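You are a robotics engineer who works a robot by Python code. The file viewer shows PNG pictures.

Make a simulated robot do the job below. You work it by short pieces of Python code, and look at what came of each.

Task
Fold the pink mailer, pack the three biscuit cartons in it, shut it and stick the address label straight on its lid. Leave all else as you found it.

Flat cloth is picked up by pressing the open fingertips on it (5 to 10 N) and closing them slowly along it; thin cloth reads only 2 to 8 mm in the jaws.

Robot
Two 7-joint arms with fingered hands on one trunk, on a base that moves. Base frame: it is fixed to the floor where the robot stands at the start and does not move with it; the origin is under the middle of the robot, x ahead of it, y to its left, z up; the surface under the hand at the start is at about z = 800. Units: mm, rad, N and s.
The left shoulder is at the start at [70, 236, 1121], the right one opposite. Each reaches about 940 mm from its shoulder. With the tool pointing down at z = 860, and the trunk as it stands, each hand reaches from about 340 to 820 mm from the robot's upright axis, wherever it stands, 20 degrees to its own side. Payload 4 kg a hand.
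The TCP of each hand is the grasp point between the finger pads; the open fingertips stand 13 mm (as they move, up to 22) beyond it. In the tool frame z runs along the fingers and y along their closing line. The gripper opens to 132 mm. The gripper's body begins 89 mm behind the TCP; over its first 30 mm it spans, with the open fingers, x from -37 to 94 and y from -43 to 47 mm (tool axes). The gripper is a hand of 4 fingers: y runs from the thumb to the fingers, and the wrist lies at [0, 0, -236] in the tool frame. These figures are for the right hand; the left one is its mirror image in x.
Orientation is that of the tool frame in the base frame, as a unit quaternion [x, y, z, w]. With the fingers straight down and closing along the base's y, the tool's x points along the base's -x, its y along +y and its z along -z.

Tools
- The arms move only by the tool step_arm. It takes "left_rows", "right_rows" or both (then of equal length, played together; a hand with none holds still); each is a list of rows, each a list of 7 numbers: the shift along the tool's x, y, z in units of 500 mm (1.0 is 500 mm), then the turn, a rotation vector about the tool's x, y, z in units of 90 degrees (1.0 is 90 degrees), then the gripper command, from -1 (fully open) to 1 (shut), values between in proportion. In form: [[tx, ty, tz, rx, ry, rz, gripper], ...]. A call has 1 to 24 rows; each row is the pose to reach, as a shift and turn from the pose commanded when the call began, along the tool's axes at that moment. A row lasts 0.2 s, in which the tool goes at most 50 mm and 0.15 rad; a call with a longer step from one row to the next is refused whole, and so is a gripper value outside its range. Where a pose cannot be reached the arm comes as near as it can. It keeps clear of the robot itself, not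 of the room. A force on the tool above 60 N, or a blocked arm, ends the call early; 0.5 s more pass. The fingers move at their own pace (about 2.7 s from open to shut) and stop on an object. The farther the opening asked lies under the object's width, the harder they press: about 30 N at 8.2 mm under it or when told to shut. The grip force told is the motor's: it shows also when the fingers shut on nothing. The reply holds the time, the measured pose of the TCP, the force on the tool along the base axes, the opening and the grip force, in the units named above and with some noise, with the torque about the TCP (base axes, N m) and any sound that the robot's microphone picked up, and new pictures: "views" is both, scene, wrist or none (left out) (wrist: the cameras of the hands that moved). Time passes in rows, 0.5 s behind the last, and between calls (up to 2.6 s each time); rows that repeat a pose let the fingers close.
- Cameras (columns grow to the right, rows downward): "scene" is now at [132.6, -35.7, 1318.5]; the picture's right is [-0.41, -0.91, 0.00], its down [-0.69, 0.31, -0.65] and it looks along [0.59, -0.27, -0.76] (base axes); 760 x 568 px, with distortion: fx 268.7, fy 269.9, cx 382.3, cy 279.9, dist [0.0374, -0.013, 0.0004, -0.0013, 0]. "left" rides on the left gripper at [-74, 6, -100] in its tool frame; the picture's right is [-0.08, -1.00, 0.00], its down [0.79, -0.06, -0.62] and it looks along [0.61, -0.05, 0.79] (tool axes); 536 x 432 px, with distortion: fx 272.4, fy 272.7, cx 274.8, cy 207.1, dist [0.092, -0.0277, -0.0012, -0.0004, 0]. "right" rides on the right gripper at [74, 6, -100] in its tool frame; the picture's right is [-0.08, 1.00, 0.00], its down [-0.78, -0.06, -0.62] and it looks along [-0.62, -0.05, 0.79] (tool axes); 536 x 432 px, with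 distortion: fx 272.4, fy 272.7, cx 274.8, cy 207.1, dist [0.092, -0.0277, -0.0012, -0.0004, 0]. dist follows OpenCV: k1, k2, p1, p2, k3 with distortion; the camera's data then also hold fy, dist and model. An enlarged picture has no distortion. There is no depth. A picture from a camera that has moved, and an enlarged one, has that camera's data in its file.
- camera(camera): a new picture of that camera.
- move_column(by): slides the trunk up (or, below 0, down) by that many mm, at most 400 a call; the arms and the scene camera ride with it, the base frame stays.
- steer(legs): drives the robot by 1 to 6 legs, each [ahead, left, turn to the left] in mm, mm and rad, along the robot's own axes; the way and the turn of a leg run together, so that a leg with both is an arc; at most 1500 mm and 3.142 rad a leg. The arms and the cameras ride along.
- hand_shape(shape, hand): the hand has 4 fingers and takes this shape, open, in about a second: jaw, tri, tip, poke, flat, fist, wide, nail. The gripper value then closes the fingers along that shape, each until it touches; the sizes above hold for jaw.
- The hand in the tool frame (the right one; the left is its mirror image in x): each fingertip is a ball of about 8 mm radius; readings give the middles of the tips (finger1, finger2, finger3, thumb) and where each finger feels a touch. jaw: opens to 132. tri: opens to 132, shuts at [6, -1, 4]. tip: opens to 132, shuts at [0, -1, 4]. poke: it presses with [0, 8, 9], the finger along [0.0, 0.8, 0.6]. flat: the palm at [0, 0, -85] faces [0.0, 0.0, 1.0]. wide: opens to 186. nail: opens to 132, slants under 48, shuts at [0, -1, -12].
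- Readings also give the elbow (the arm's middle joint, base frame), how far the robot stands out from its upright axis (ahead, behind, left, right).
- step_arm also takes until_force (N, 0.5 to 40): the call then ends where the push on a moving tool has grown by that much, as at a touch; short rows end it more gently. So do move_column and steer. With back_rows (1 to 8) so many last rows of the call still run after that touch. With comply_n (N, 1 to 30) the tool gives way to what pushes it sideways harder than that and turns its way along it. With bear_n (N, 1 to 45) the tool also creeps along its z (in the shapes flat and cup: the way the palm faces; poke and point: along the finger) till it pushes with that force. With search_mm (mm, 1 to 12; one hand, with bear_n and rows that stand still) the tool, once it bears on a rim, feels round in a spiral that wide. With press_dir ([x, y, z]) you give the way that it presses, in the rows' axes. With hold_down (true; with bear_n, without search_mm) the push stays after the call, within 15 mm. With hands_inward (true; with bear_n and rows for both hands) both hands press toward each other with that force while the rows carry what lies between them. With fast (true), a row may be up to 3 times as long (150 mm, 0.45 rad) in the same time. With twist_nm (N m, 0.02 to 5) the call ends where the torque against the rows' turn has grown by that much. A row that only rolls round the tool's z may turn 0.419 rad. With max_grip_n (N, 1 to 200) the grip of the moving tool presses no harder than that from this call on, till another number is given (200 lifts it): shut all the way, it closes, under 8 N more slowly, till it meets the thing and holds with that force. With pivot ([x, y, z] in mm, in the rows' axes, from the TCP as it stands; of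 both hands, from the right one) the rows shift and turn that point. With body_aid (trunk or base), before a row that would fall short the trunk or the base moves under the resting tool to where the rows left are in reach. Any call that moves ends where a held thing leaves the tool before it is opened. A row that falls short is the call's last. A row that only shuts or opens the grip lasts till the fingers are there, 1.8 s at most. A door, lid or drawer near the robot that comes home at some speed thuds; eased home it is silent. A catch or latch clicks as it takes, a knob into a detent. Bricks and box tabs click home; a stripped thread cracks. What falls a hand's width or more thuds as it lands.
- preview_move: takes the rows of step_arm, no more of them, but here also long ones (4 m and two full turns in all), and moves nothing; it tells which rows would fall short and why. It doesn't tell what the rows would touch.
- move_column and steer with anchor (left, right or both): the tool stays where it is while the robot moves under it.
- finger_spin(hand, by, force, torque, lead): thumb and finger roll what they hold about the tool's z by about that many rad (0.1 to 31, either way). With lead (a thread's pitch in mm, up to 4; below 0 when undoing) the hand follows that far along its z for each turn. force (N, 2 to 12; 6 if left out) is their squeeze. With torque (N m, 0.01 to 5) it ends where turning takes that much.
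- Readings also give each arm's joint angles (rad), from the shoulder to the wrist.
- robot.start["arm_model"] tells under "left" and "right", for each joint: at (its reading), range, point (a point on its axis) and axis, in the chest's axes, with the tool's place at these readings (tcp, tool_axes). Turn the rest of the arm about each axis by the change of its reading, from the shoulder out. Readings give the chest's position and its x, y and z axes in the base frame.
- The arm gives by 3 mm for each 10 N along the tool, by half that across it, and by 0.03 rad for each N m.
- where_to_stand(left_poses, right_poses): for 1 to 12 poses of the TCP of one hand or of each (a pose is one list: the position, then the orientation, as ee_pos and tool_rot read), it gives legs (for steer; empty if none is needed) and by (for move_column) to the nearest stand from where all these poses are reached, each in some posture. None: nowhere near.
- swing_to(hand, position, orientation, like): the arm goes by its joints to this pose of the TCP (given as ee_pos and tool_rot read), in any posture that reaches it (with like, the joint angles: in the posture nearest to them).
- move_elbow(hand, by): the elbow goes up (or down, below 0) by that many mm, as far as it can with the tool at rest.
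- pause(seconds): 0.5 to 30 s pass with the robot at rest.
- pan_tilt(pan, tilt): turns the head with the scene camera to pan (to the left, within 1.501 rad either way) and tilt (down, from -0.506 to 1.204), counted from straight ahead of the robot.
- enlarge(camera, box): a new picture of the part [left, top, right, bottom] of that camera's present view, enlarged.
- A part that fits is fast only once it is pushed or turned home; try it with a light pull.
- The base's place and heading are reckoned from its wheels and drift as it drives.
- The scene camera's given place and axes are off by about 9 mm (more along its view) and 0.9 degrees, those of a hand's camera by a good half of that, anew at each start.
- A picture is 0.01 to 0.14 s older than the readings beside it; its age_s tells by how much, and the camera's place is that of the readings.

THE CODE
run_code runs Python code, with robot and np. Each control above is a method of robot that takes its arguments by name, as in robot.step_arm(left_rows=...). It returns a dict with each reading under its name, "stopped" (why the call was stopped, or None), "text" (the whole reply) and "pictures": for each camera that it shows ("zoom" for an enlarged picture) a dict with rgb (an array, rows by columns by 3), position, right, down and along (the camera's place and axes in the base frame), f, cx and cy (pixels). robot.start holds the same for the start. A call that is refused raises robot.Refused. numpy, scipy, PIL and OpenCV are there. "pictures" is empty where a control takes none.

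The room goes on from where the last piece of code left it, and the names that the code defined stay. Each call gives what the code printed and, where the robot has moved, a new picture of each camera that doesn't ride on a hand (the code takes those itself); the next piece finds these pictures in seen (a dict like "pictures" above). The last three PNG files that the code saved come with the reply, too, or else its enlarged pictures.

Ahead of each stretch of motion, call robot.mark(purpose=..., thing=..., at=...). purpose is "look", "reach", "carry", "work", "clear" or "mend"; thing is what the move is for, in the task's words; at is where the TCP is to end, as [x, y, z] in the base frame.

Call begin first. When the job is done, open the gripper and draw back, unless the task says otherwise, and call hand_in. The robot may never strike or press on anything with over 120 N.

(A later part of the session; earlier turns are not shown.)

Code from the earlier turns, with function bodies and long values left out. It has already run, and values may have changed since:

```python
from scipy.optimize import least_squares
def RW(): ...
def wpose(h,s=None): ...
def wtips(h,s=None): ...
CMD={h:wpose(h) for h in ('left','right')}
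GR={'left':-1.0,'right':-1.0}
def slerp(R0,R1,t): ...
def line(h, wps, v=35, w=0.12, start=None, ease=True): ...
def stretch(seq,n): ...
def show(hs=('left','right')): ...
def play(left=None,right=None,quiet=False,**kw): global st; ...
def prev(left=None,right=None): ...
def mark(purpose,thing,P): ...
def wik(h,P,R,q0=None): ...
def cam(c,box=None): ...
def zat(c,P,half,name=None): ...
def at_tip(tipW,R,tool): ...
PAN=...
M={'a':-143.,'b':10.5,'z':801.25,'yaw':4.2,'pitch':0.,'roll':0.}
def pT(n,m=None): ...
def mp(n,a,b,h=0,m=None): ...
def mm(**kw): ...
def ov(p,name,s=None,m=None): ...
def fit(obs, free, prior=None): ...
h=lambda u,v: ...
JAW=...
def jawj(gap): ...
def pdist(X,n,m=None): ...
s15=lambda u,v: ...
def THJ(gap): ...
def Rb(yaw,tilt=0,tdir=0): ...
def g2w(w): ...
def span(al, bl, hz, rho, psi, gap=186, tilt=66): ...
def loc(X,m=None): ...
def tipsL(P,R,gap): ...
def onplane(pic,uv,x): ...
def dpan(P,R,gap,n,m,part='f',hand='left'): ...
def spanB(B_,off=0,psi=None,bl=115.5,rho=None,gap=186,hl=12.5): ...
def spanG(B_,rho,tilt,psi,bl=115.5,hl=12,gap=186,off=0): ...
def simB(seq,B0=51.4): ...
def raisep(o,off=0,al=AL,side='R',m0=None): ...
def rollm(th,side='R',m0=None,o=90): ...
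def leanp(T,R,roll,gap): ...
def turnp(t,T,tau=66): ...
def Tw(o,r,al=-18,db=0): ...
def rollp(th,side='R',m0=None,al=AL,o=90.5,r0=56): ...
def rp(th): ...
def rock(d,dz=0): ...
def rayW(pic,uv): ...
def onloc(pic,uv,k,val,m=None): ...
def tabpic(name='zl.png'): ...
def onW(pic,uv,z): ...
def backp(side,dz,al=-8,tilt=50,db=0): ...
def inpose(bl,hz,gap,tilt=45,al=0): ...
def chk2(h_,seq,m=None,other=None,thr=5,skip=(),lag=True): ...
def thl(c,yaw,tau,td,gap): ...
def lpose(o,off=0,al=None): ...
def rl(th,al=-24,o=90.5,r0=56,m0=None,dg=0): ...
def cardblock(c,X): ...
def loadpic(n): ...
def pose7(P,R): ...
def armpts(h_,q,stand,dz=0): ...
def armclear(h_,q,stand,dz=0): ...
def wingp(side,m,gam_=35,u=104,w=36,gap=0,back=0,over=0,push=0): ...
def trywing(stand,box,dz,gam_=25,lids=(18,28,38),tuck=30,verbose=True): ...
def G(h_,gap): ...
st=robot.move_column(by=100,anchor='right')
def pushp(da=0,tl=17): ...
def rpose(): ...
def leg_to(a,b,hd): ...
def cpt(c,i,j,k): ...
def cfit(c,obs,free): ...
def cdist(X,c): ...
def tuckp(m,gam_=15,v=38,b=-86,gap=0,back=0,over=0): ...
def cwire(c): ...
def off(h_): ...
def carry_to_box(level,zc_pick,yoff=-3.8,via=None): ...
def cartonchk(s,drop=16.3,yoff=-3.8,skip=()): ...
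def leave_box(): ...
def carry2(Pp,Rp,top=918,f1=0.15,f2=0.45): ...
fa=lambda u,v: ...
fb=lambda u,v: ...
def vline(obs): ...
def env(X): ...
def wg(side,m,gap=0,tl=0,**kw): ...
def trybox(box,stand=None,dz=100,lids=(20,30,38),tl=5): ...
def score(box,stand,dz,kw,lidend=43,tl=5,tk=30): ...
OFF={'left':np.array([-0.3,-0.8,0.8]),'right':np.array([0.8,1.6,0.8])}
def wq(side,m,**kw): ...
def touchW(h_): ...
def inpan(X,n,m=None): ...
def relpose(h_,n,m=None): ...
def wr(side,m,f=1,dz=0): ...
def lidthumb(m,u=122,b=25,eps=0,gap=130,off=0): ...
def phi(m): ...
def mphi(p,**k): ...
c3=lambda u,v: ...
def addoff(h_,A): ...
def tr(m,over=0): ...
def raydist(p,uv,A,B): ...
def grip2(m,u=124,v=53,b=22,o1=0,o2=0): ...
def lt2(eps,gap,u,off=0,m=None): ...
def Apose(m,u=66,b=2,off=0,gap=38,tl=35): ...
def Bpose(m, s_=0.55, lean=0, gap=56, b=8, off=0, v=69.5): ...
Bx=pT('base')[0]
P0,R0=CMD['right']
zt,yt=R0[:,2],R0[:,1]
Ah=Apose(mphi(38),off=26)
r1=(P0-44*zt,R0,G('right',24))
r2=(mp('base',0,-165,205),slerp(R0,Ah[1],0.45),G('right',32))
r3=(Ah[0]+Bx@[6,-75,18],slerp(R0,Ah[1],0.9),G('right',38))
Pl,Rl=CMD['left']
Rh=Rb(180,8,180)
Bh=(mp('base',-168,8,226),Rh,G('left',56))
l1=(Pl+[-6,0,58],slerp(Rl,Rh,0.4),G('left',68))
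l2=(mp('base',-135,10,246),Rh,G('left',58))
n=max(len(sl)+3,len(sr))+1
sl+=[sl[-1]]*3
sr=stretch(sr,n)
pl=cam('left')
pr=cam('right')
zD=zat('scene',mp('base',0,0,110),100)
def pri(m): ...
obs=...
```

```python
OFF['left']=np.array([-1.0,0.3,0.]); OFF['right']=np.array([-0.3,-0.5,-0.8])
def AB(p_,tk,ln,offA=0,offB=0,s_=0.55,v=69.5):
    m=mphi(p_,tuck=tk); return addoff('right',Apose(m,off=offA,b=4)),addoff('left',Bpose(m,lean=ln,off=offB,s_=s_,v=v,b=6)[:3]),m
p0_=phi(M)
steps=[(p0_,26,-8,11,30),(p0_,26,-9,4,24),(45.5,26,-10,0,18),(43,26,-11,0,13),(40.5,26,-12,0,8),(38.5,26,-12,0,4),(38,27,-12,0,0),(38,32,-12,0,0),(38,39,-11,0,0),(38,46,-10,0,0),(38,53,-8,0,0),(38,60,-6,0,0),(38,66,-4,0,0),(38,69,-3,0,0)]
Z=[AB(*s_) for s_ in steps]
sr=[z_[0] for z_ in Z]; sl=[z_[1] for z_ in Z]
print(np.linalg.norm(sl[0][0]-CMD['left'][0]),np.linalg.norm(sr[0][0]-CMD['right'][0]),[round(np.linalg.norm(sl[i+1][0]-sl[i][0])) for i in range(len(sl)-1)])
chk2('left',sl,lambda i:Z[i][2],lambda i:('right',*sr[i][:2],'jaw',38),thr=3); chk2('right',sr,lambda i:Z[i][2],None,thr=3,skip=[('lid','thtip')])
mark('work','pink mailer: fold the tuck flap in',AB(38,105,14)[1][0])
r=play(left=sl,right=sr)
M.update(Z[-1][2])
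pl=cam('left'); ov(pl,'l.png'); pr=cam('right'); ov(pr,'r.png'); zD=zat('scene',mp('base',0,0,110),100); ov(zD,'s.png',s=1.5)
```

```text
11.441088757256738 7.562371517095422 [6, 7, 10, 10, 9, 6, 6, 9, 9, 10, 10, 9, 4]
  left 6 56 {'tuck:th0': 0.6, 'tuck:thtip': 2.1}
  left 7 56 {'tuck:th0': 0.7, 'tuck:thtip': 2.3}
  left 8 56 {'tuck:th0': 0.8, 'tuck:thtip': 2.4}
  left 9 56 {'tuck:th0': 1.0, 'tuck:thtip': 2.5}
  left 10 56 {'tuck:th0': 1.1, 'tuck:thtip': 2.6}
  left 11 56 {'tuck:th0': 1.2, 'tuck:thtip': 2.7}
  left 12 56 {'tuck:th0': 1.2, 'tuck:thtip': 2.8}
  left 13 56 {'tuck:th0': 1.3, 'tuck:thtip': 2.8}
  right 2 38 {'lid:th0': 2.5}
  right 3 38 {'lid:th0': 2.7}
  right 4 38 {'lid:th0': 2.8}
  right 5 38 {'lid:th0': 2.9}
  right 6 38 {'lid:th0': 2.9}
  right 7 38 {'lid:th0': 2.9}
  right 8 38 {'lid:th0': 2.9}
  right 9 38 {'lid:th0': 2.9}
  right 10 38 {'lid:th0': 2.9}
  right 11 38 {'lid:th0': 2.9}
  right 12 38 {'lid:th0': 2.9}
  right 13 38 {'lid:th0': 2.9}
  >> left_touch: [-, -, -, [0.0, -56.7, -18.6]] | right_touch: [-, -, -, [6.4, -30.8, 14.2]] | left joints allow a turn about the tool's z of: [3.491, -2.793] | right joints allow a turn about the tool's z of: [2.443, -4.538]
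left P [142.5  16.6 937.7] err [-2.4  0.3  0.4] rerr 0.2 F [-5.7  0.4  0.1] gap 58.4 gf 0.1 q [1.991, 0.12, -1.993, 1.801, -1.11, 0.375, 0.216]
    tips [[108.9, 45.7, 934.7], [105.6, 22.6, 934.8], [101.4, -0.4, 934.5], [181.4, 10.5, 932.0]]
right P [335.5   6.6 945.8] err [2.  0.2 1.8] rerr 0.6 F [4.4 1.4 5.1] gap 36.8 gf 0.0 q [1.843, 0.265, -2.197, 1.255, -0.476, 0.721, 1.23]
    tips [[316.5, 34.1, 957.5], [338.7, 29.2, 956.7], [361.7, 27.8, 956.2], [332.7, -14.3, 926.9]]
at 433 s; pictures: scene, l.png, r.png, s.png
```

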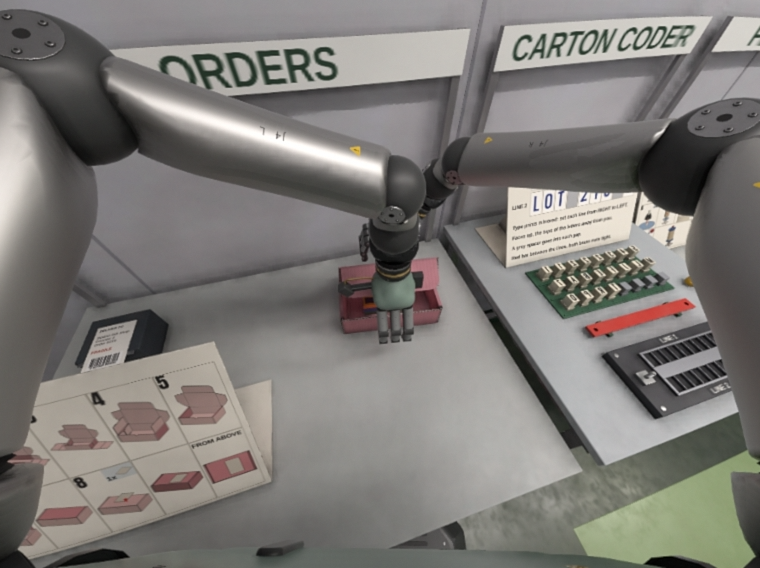

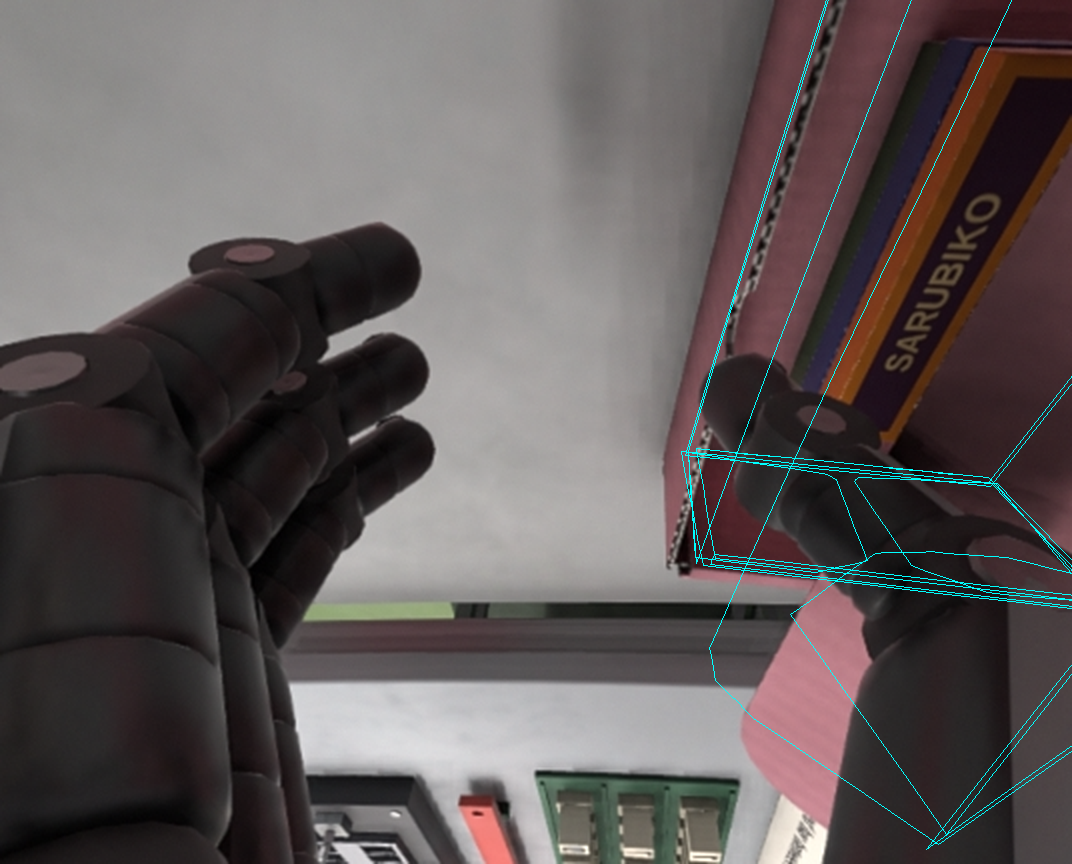

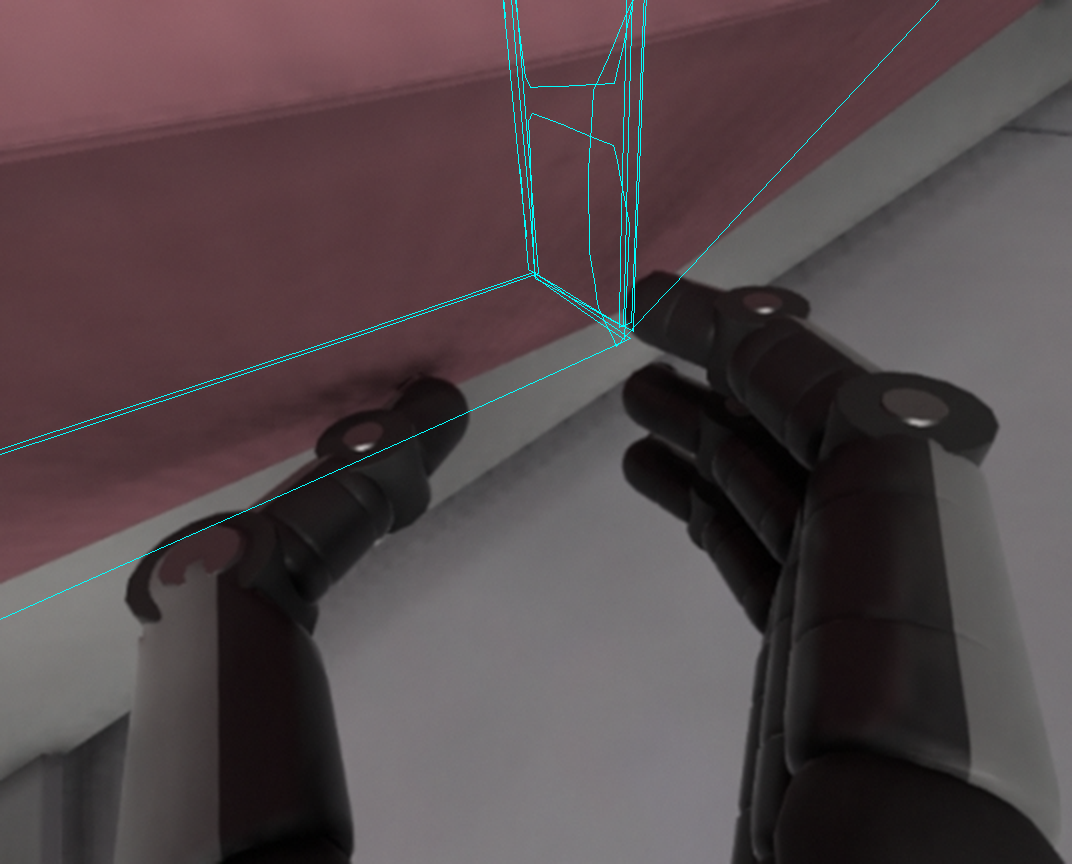

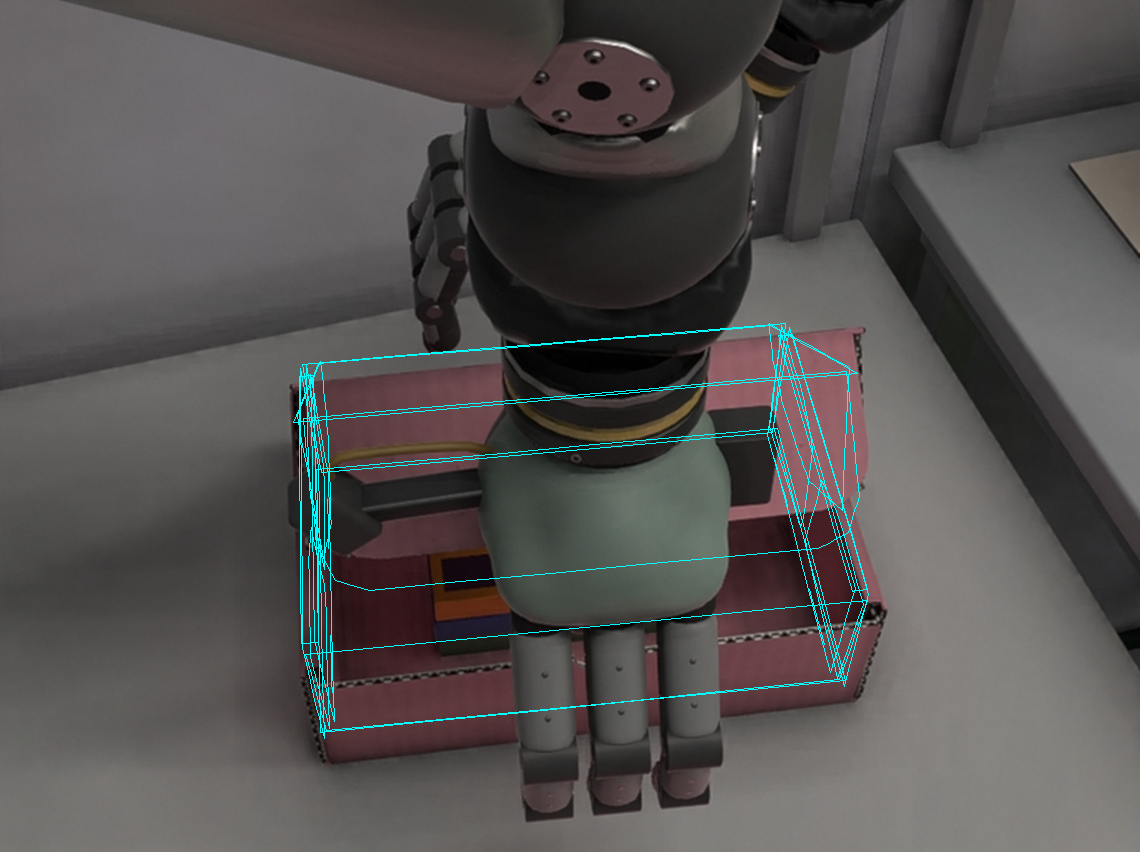

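```python
TLt=touchW('left'); TR=touchW('right')
def pri(m):
    A,B=mp('tuck',379,80,-1.25,m),mp('tuck',379,-80,-1.25,m)
    t=inpan(TLt[0],'tuck',m)[0]
    return np.array([raydist(pl,h(*uv),A,B) for uv in ((815,581),(752,700))]+[raydist(zD,s15(*uv),A,B) for uv in ((360,556),(820,511))]+[raydist(pr,h(*uv),mp('lid',309.5,80,-1.25,m),mp('lid',309.5,-80,-1.25,m)) for uv in ((5,159),(480,75))]+[inpan(TR[0],'lid',m)[0,2]+1.25,0.5*(t[2]+1.25),0.5*(t[0]-379)])
obs=[(zD,s15(305,688),'F',-154.5,121.5),(zD,s15(882,621),'F',-154.5,-121.5),(zD,s15(326,761),'F',-78.5,121.5),(zD,s15(856,699),'F',-78.5,-121.5),(zD,s15(862,331),'lid',309.5,-112.5),(zD,s15(292,388),'lid',309.5,112.5),(pl,h(673,565),'F',-154.5,-121.5)]
M.update(lid=47,tuck=84,a=278)
fit(obs,['a','b','yaw','B','lid','F','tuck'],prior=pri); print(phi(M),pri(M).round(1))
print('R thumb in lid',(inpan(wtips('right')[3],'lid')-[154,0,0]).round(1),'L thumb',(inpan(wtips('left')[3],'tuck')-[309.5,0,0]).round(1))
ov(pl,'l.png'); ov(zD,'s.png',s=1.5); ov(pr,'r.png')
```

```text
{'a': 277.8, 'b': -11.4, 'yaw': -7.5, 'B': 86.6, 'lid': 45.5, 'F': 84.9, 'tuck': 82.2}
res mm [ 0.8 -0.8 -0.1 -0.4  0.8  0.2 -1.9  0.1  0.6 -0.7 -1.6 -0.4 -1.2  0.4]
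47.91712400968435 [ 0.9  0.9  1.2 -0.8 -0.1 -0.3  0.5  0.2  0.6]
R thumb in lid [[ 56.    3.4 -12.6]] L thumb [[97.7  8.2  6.3]]
at 433 s; pictures: l.png, s.png, r.png
```

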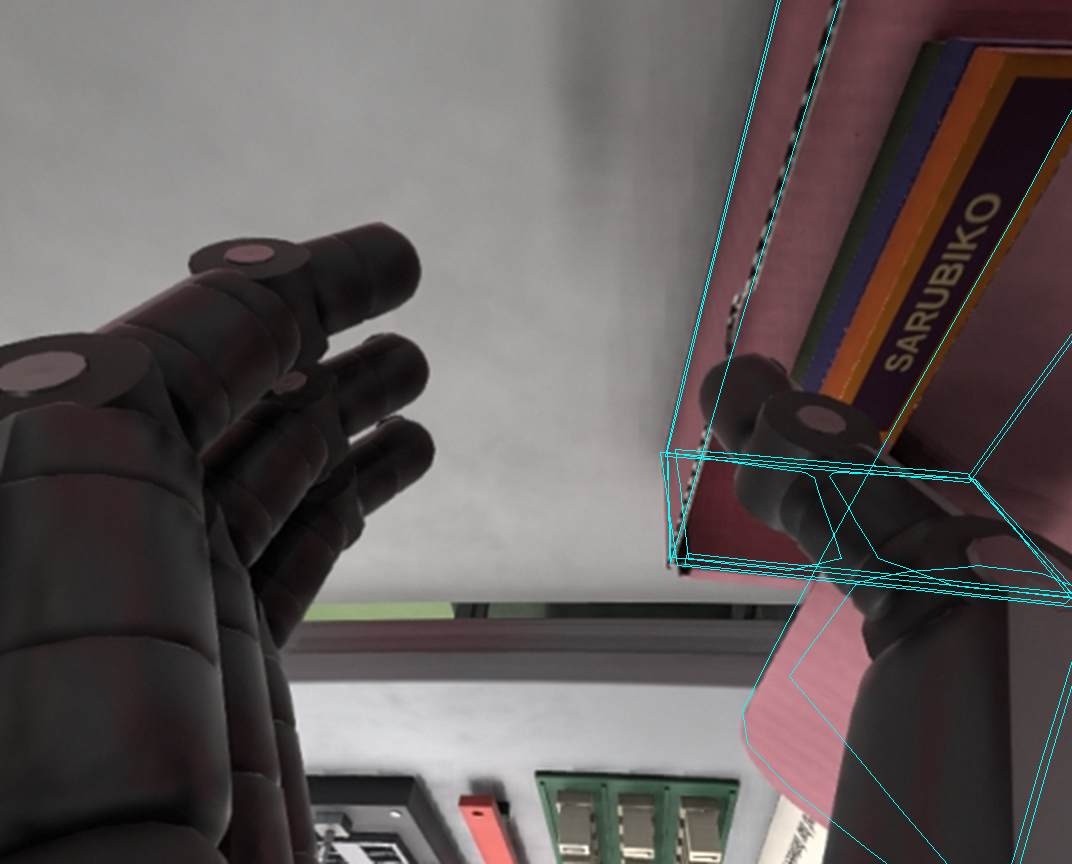

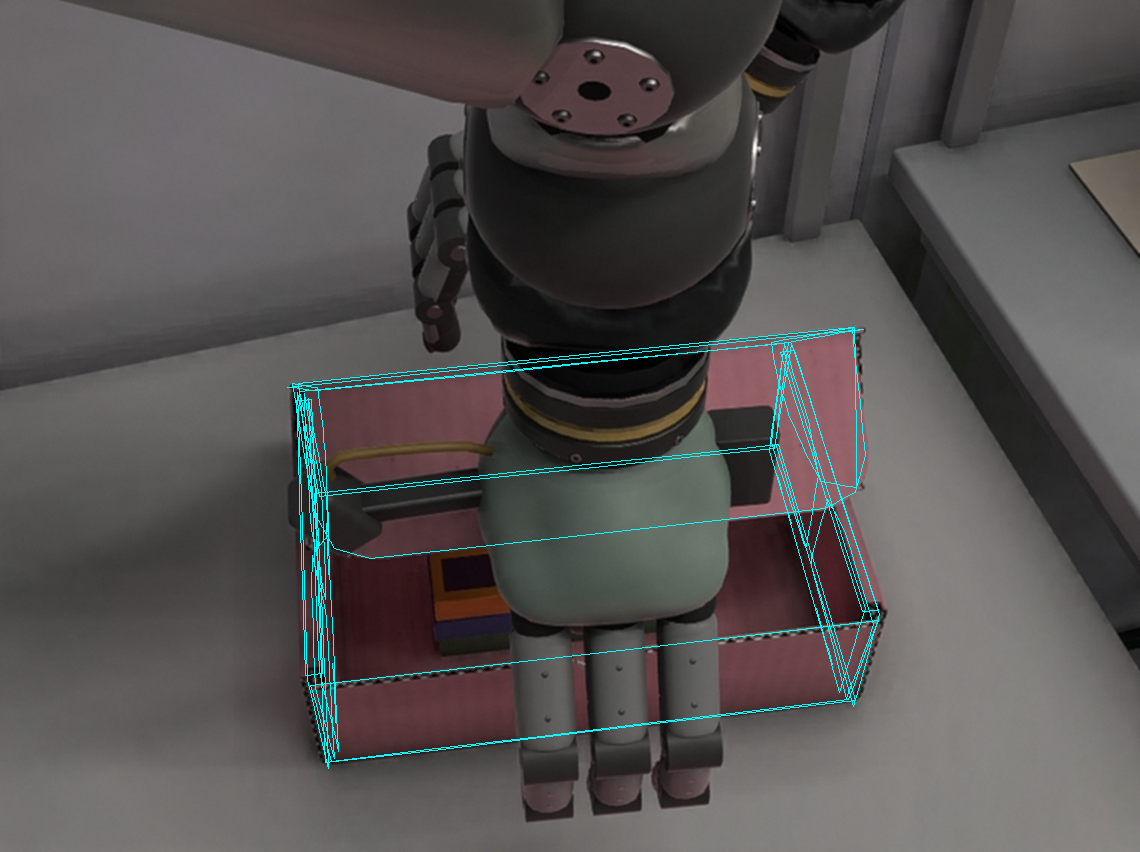

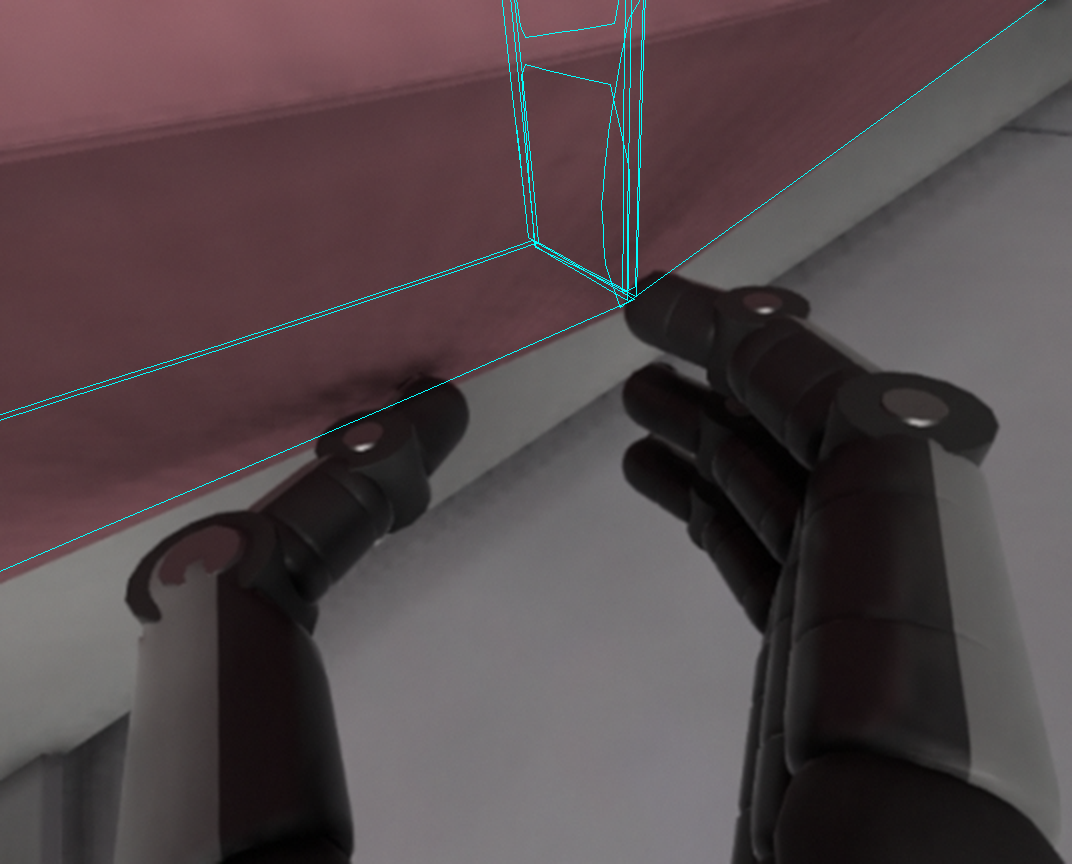

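```python
from scipy.optimize import brentq
def Bpose2(m,ztip,lean,gap,b=6,off=0):
    R=Rb(180,abs(lean),0 if lean>0 else 180); J=jawj(gap); Bx_,t_=pT('base',m)
    sph=[(J[3]+(J[4]-J[3])*t,9 if t==0 else 8) for t in np.linspace(0,1,6)[:-1]]+[(J[4],10.3)]+[(J[4]+(J[5]-J[4])*t,8) for t in np.linspace(0,1,8)[1:-1]]+[(J[5],11.5)]
    def pose(al):
        T=t_+Bx_@np.array([al,b,0]); T[2]=ztip; return at_tip(T,R,[0,*J[3]])
    def d(al):
        P=pose(al); X=np.array([P+R@np.array([0,*c]) for c,_ in sph]); return (pdist(X,'tuck',m)-np.array([r_ for _,r_ in sph])).min()-off
    al=-170
    while d(al)>0 and al<0: al+=2
    return pose(brentq(d,al-2,al)),R,G('left',gap)
P_,R_,g_=Bpose2(M,wtips('left')[3][2],-3,58.4); print('check',(P_-wpose('left')[0]).round(1))
OFF['left']=CMD['left'][0]-P_; OFF['left'][2]=-0.3; print(OFF['left'])
Pc,Rc_=CMD['right']; Ac=inpan(Pc+Rc_@THJ(38),'lid')[0]; print(Ac-[154,0,0])
def Apose2(m,dn=0,du=0): return at_tip(mp('lid',Ac[0]+du,Ac[1],Ac[2]+dn,m),Rc_,THJ(38)),Rc_,G('right',38)
OL=np.array([1.2,0,-0.3])
def AB2(p_,tk,zt_,ln,gp,dn=0,off=0):
    m=mphi(p_,tuck=tk); B_=Bpose2(m,zt_,ln,gp,off=off); return Apose2(m,dn),(B_[0]+OL,B_[1],B_[2]),m
steps=[(47.5,85,929,-1,56),(46.5,90,924,3,56),(45,95,919,7,60),(43.5,100,914,11,64),(41.5,104,910,15,68),(39,106,906,19,72),(37,107,903,22,76),(35.5,107.5,901,24,76),(35,107.5,900.5,24,76)]
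Z=[AB2(*s_,dn=0.1*i) for i,s_ in enumerate(steps)]
sr=[z_[0] for z_ in Z]; sl=[z_[1] for z_ in Z]
print([s_[0].round().tolist() for s_ in sl]); print([round(wik('left',s_[0],s_[1])[2],2) for s_ in sl[::2]])
chk2('left',sl,lambda i:Z[i][2],lambda i:('right',*sr[i][:2],'jaw',38),thr=5,skip=[('tuck',k) for k in ('thtip','th0','th1')])
r=play(left=sl,right=sr)
M.update(Z[-1][2])
pl=cam('left'); ov(pl,'l.png'); pr=cam('right'); ov(pr,'r.png'); zD=zat('scene',mp('base',0,0,90),100); ov(zD,'s.png',s=1.5)
```

```text
check [-0.6 -4.   0.4]
[ 3.   3.7 -0.3]
[55.5  2.6 -8.9]
[[146.0, 12.0, 933.0], [150.0, 12.0, 926.0], [153.0, 11.0, 918.0], [159.0, 11.0, 910.0], [162.0, 10.0, 902.0], [162.0, 10.0, 895.0], [160.0, 10.0, 888.0], [160.0, 10.0, 885.0], [160.0, 10.0, 884.0]]
[np.float64(0.4), np.float64(0.39), np.float64(0.36), np.float64(0.33), np.float64(0.32)]
  >> left_touch: [-, -, -, [0.2, -63.3, -17.4]] | right_touch: [-, -, -, [5.7, -29.2, 13.6]] | left joints allow a turn about the tool's z of: [2.967, -2.443] | right joints allow a turn about the tool's z of: [2.443, -4.538]
left P [158.9  10.6 884.6] err [-0.9  0.2  0.3] rerr 0.2 F [-4.  -0.2 -2.3] gap 76.5 gf 0.1 q [1.95, -0.059, -2.094, 1.991, -1.154, -0.218, 0.572]
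    tips [[123.6, 38.7, 862.0], [119.8, 16.3, 862.6], [117.1, -7.2, 862.2], [206.0, 4.4, 901.6]]
right P [326.7   6.3 943.7] err [ 3.4 -1.3  8.4] rerr 1.0 F [ 7.6 -1.1 11.7] gap 36.2 gf 0.1 q [1.848, 0.288, -2.194, 1.302, -0.478, 0.684, 1.229]
    tips [[307.5, 33.8, 955.2], [329.8, 29.0, 954.5], [352.8, 27.6, 954.2], [323.3, -13.9, 925.2]]
at 436 s; pictures: scene, l.png, r.png, s.png
```

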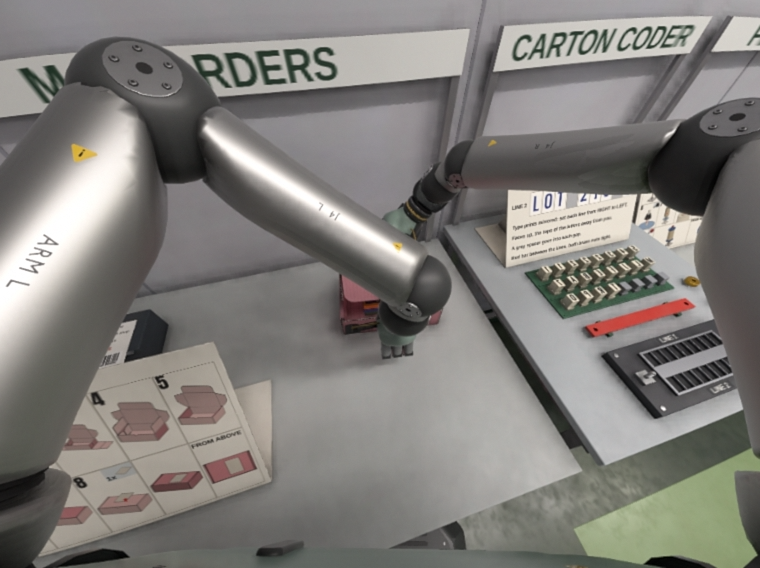

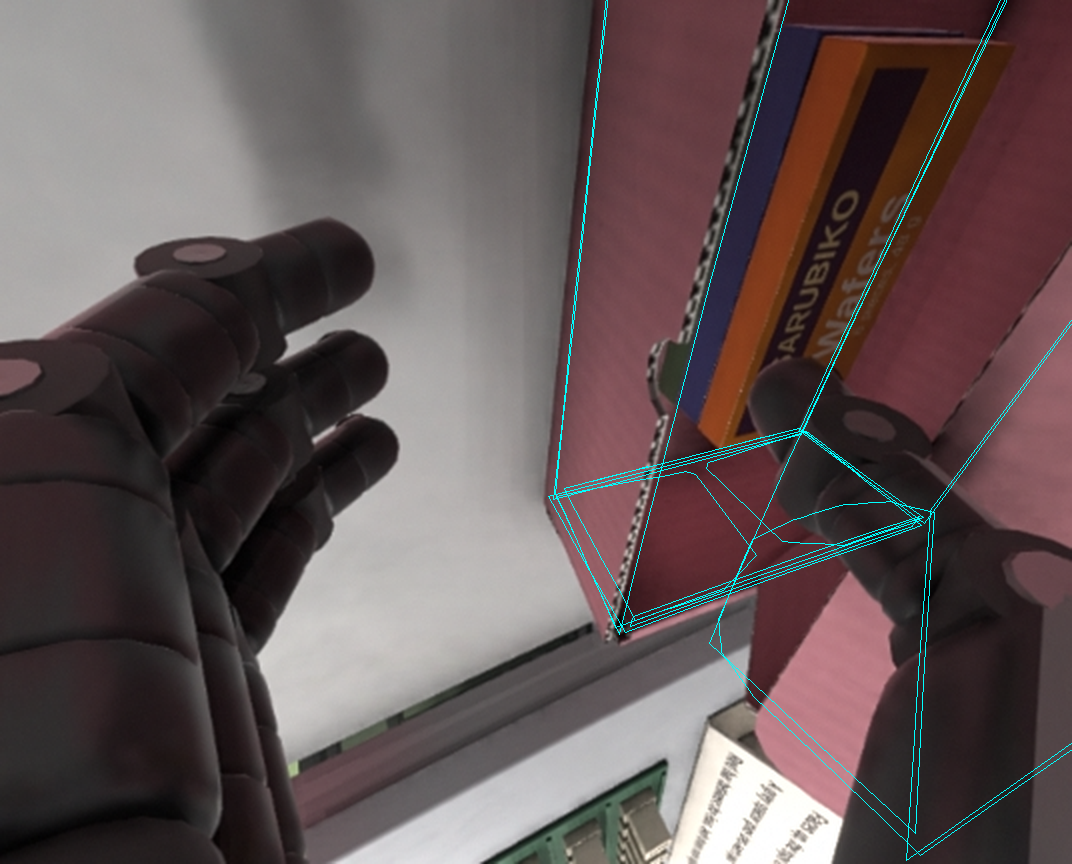

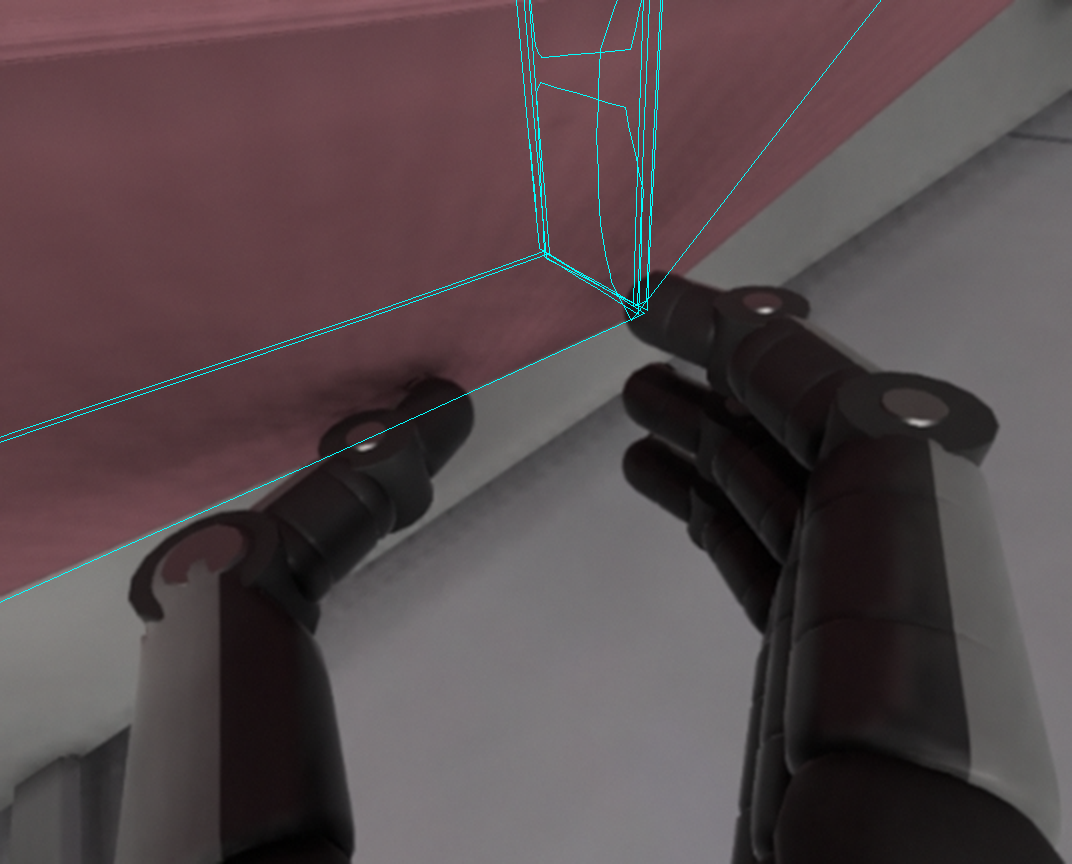

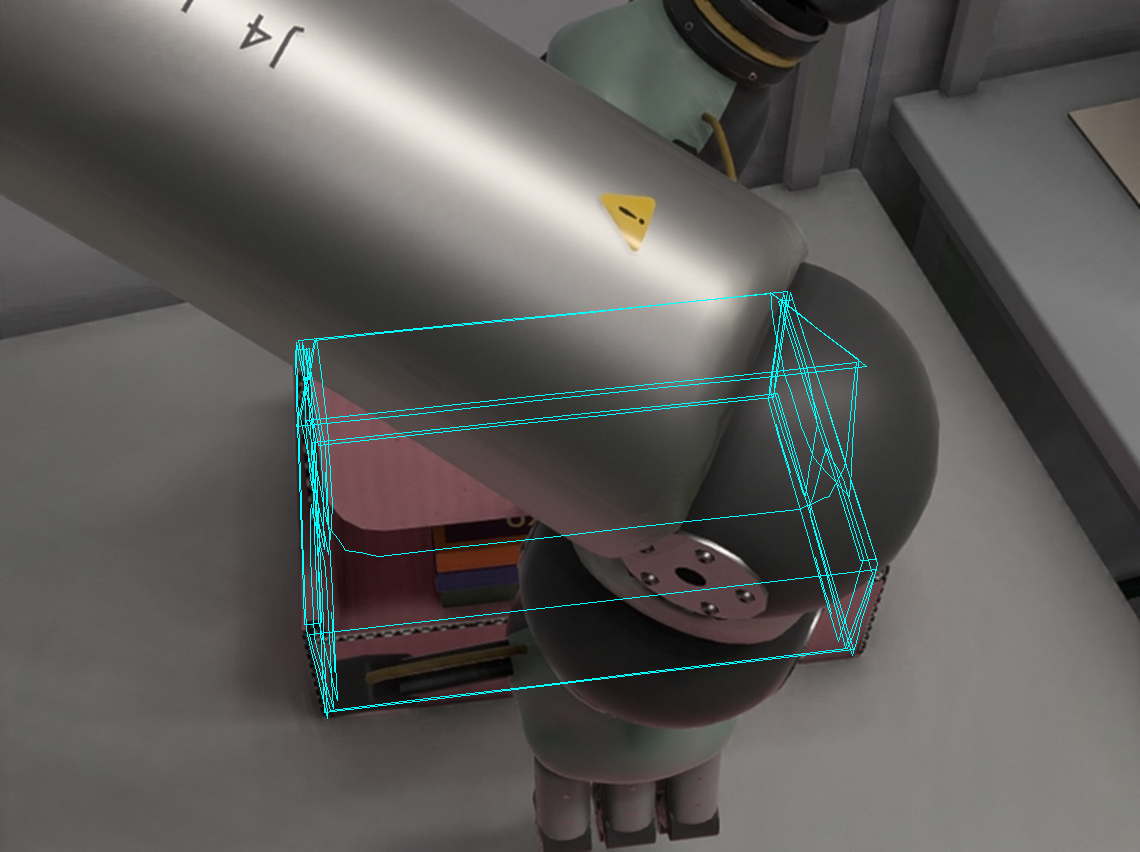

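```python
print(PAN)
show()
```

```text
{'base': (None, None, None, [(-78.5, -122.5), (78.5, -122.5), (78.5, 122.5), (-78.5, 122.5)]), 'F': ('base', (-78.5, 0), (0, 1), [(-78.5, -120), (-154.5, -120), (-154.5, 120), (-78.5, 120)]), 'B': ('base', (78.5, 0), (0, -1), [(78.5, -120), (154, -120), (154, 120), (78.5, 120)]), 'lid': ('B', (154, 0), (0, -1), [(154, -112.5), (309.5, -112.5), (309.5, 112.5), (154, 112.5)]), 'tuck': ('lid', (309.5, 0), (0, -1), [(309.5, -108.5), (360, -107), (374, -101), (379, -88), (379, 88), (374, 101), (360, 107), (309.5, 108.5)]), 'FeL': ('F', (0, 119.5), (1, 0), [(-82, 120), (-82, 191), (-85, 194.5), (-137, 194.5), (-149, 170), (-152.5, 120)]), 'BeL': ('B', (0, 119.5), (1, 0), [(82, 120), (82, 191), (85, 194.5), (137, 194.5), (149, 170), (152, 120)]), 'wL': ('lid', (0, 112.5), (1, 0), [(156, 112.5), (160, 130), (175, 148), (200, 166), (222, 178), (280, 178), (302, 112.5)]), 'oL': ('base', (0, 122.5), (1, 0), [(-81, 122.5), (-81, 198), (81, 198), (81, 122.5)]), 'sL': ('oL', (0, 197.5), (1, 0), [(-77.5, 198), (-77.5, 205), (77.5, 205), (77.5, 198)]), 'iL': ('sL', (0, 205), (1, 0), [(-77, 205), (-74, 278), (74, 278), (77, 205)]), 'FeR': ('F', (0, -119.5), (-1, 0), [(-82, -120), (-82, -191), (-85, -194.5), (-137, -194.5), (-149, -170), (-152.5, -120)]), 'BeR': ('B', (0, -119.5), (-1, 0), [(82, -120), (82, -191), (85, -194.5), (137, -194.5), (149, -170), (152, -120)]), 'wR': ('lid', (0, -112.5), (-1, 0), [(156, -112.5), (160, -130), (175, -148), (200, -166), (222, -178), (280, -178), (302, -112.5)]), 'oR': ('base', (0, -122.5), (-1, 0), [(-81, -122.5), (-81, -198), (81, -198), (81, -122.5)]), 'sR': ('oR', (0, -197.5), (-1, 0), [(-77.5, -198), (-77.5, -205), (77.5, -205), (77.5, -198)]), 'iR': ('sR', (0, -205), (-1, 0), [(-77, -205), (-74, -278), (74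, -278), (77, -205)])}
left P [158.9  10.6 884.6] err [-0.9  0.2  0.3] rerr 0.2 F [-4.  -0.2 -2.3] gap 76.5 gf 0.1 q [1.95, -0.059, -2.094, 1.991, -1.154, -0.218, 0.572]
    tips [[123.6, 38.7, 862.0], [119.8, 16.3, 862.6], [117.1, -7.2, 862.2], [206.0, 4.4, 901.6]]
right P [326.7   6.3 943.7] err [ 3.4 -1.3  8.4] rerr 1.0 F [ 7.6 -1.1 11.7] gap 36.2 gf 0.1 q [1.848, 0.288, -2.194, 1.302, -0.478, 0.684, 1.229]
    tips [[307.5, 33.8, 955.2], [329.8, 29.0, 954.5], [352.8, 27.6, 954.2], [323.3, -13.9, 925.2]]
at 436 s; pictures: none, as the robot has not moved
```

```python
m=mphi(42.5,tuck=110)
pl=cam('left'); pr=cam('right'); 
zD=zat('scene',[230,-10,890],120)
ov(pl,'pl.png',m=m); ov(pr,'pr.png',m=m); ov(zD,'zD.png',m=m)
```

```text
at 436 s; pictures: pl.png, pr.png, zD.png
```

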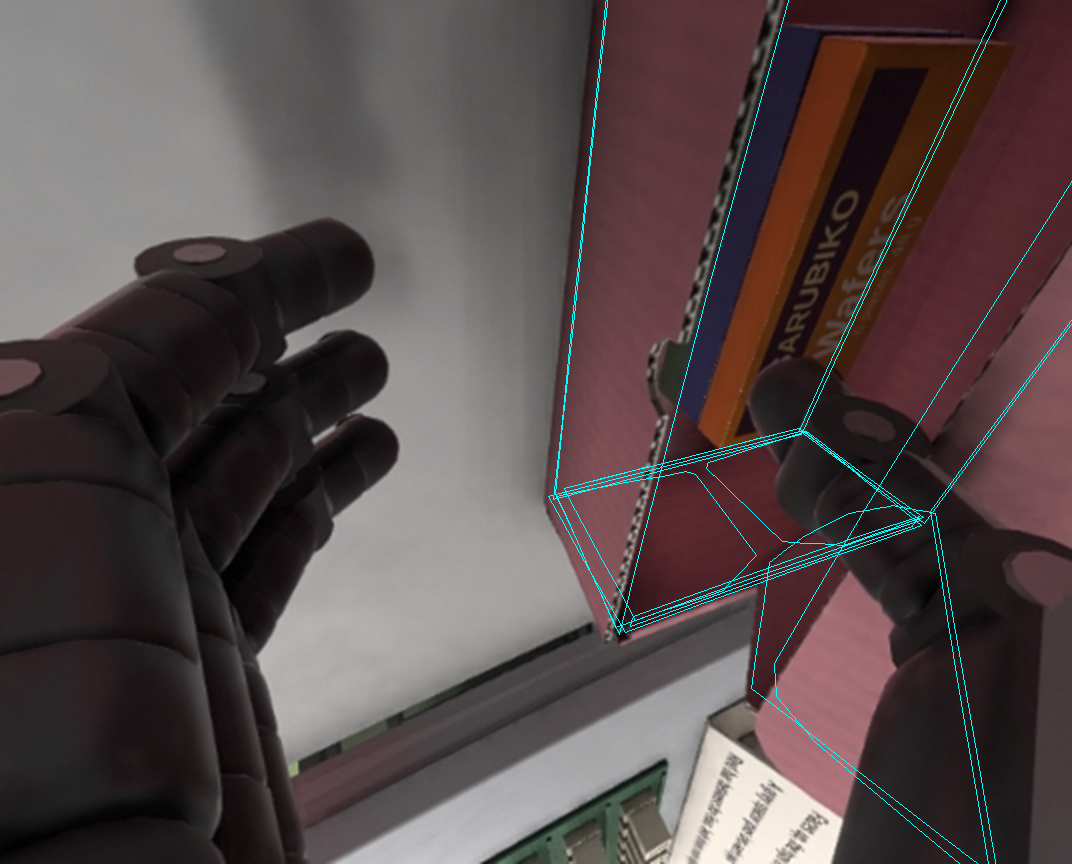

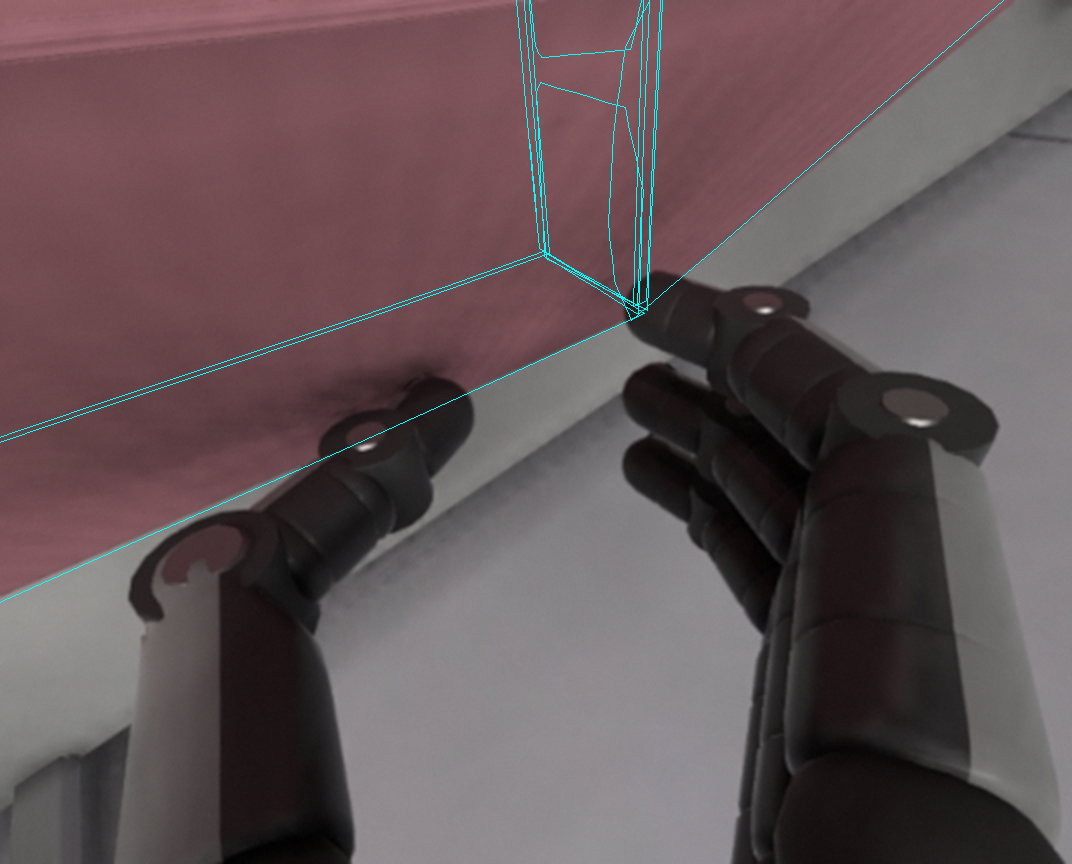

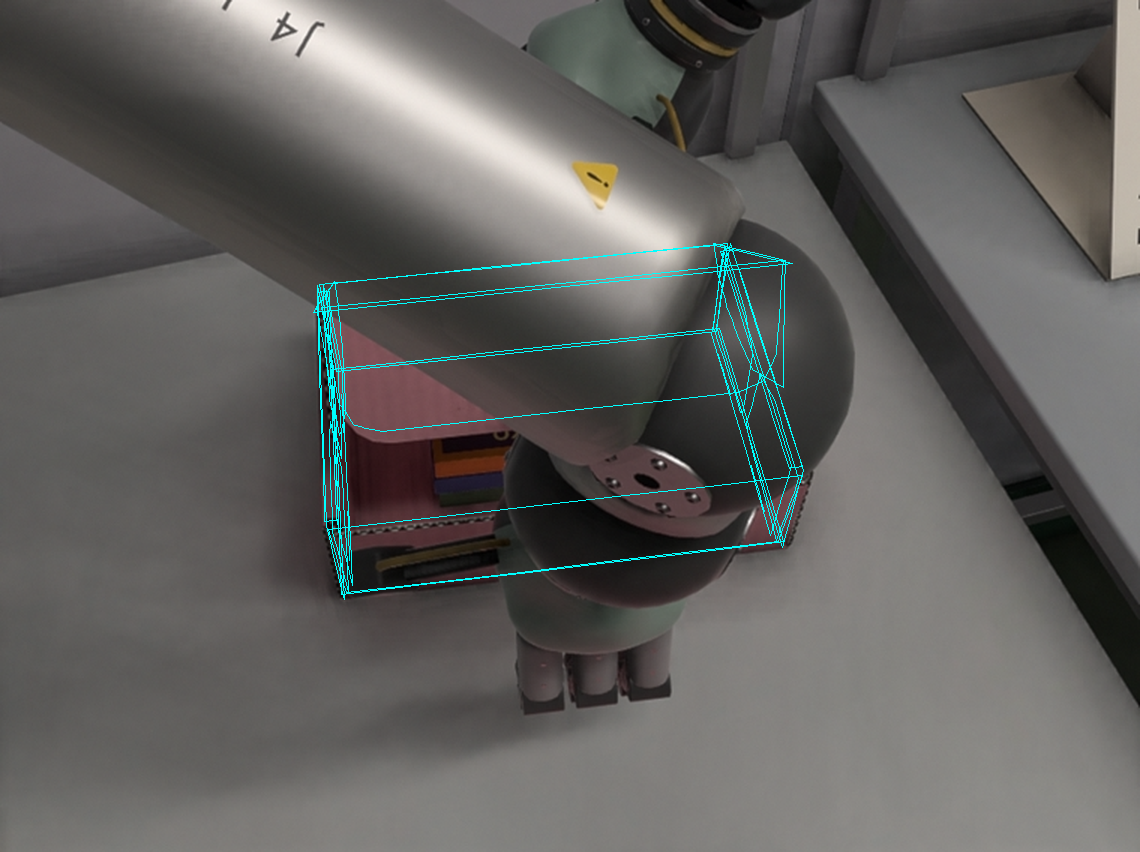

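```python
def seg(n,p1,p2,m,hh=0): return mp(n,*p1,hh,m),mp(n,*p2,hh,m)
E=[]
for uv in [(1060,255),(935,440),(845,575)]: E.append((pl,h(*uv),'tuck',(379,-88),(379,88),0,1))
for uv in [(385,443),(500,432)]: E.append((zD,s15(*uv),'tuck',(379,-88),(379,88),0,0.5))
for uv in [(775,10),(720,230),(650,470),(615,625)]: E.append((pl,h(*uv),'F',(-154.5,-120),(-154.5,120),0,1))
for uv in [(590,10),(570,250),(549,495)]: E.append((pl,h(*uv),'F',(-78.5,-120),(-78.5,120),-1.25,1))
for uv in [(345,533),(495,520)]: E.append((zD,s15(*uv),'F',(-154.5,-120),(-154.5,120),0,0.5))
for uv in [(0,605),(300,465),(600,332)]: E.append((pr,h(*uv),'lid',(154,-112.5),(154,112.5),-1.25,1))
for uv in [(700,265),(1015,0)]: E.append((pr,h(*uv),'lid',(154,-112.5),(309.5,-112.5),-1.25,0.7))
E.append((pl,h(765,700),'tuck',(360,-107),(374,-101),0,0.5))
tR=wtips('right')[3]
def f(x):
    m=mm(**dict(zip(['a','b','yaw','B','lid','tuck'],x))); r=[]
    for p,uv,n,p1,p2,hh,w in E: r.append(w*raydist(p,uv,*seg(n,p1,p2,m,hh)))
    r.append(1.0*(inpan(tR,'lid',m)[0,2]+9.0))
    r.append((x[3]-86.6)*0.5); r.append((x[1]+11.4)*0.2)
    return np.array(r)
s=least_squares(f,[277,-11.4,-7.5,86.6,51,110]); print(s.x.round(1),s.fun.round(1))
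mF=mm(**dict(zip(['a','b','yaw','B','lid','tuck'],map(float,s.x)))); print('phi',phi(mF))
print('touch L',touchW('left'),inpan(touchW('left'),'tuck',mF), loc(touchW('left'),mF))
print('tuck tip',loc(mp('tuck',379,0,0,mF),mF),'tuck crease',loc(mp('tuck',309.5,0,0,mF),mF))
print('JAW',JAW)
P,R=wpose('left'); J=jawj(76); print([loc(P+R@np.array([0,*j]),mF).round(1).tolist() for j in J])
print(st['left_touch'],st['right_touch'])
```

```text
[278.6  20.3  -5.4  88.6  43.4 104.8] [  8.8   9.3  10.2   3.8   5.1  -2.8  -2.5   1.3   2.9  -1.8  -0.3   3.   -2.    0.2   0.9   0.5  -3.5 -14.7 -16.9   6.2   1.3   1.    6.3]
phi 48.05713620363921
touch L [[209.2   3.6 926.2]] [[389.4 -24.   -0.1]] [[-67.5 -24.  124.4]]
tuck tip [[-61.7   0.  133.1]] tuck crease [[-23.5   0.  191.1]]
JAW {0: ((8, 5), (26, -8), (43, -42), (-10, 4), (-24, -10), (-48, -40)), 50: ((33, 4.5), (47, -13), (53, -48), (-35, 4), (-44, -15), (-59, -47)), 132: ((74, 5), (70.5, -18), (57, -49), (-76, 4), (-76, -15.5), (-63.5, -46)), 186: ((101.5, -12), (87, -31.5), (64.5, -56), (-101.5, -14.5), (-93, -33), (-71.5, -56))}
[[[-158.4, -19.7, 60.0]], [[-173.9, -19.1, 74.1]], [[-187.4, -18.8, 105.0]], [[-72.8, -23.4, 98.7]], [[-74.9, -23.5, 118.7]], [[-82.0, -23.4, 150.0]]]
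[None, None, None, [0.2, -63.3, -17.4]] [None, None, None, [5.7, -29.2, 13.6]]
at 436 s; pictures: none, as the robot has not moved
```

```python
E=[e if not (e[0] is pr and e[4]==(309.5,-112.5)) else (e[0],e[1],'lid',(154,112.5),(309.5,112.5),-1.25,0.7) for e in E]
s=least_squares(f,[277,-11.4,-7.5,86.6,51,110]); print(s.x.round(1),s.fun.round(1))
mF=mm(**dict(zip(['a','b','yaw','B','lid','tuck'],map(float,s.x)))); print('phi',phi(mF))
print('touch L',touchW('left'),inpan(touchW('left'),'tuck',mF), loc(touchW('left'),mF))
print('tuck tip',loc(mp('tuck',379,0,0,mF),mF),'tuck crease',loc(mp('tuck',309.5,0,0,mF),mF))
P,R=wpose('left'); J=jawj(76); print([loc(P+R@np.array([0,*j]),mF).round(1).tolist() for j in J])
ov(pl,'pl.png',m=mF)
```

```text
[276.6  -7.1  -7.1  87.5  48.4 103.7] [-0.7 -0.5 -0.1  0.9  1.4 -0.9 -1.5  0.8  0.5  0.3  0.1  0.1 -0.4  0.8 -0.3  1.1 -0.1  0.2  1.5 -1.5 -1.6  0.5  0.9]
phi 44.06701523214286
touch L [[209.2   3.6 926.2]] [[379.7   1.4  -3.1]] [[-68.1   1.4 124.6]]
tuck tip [[-65.1  -0.  123.6]] tuck crease [[-30.    0.  183.6]]
[[[-159.1, 3.0, 60.1]], [[-174.6, 3.0, 74.3]], [[-188.1, 2.9, 105.2]], [[-73.4, 1.8, 98.8]], [[-75.6, 1.7, 118.8]], [[-82.6, 1.5, 150.2]]]
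at 436 s; pictures: pl.png
```

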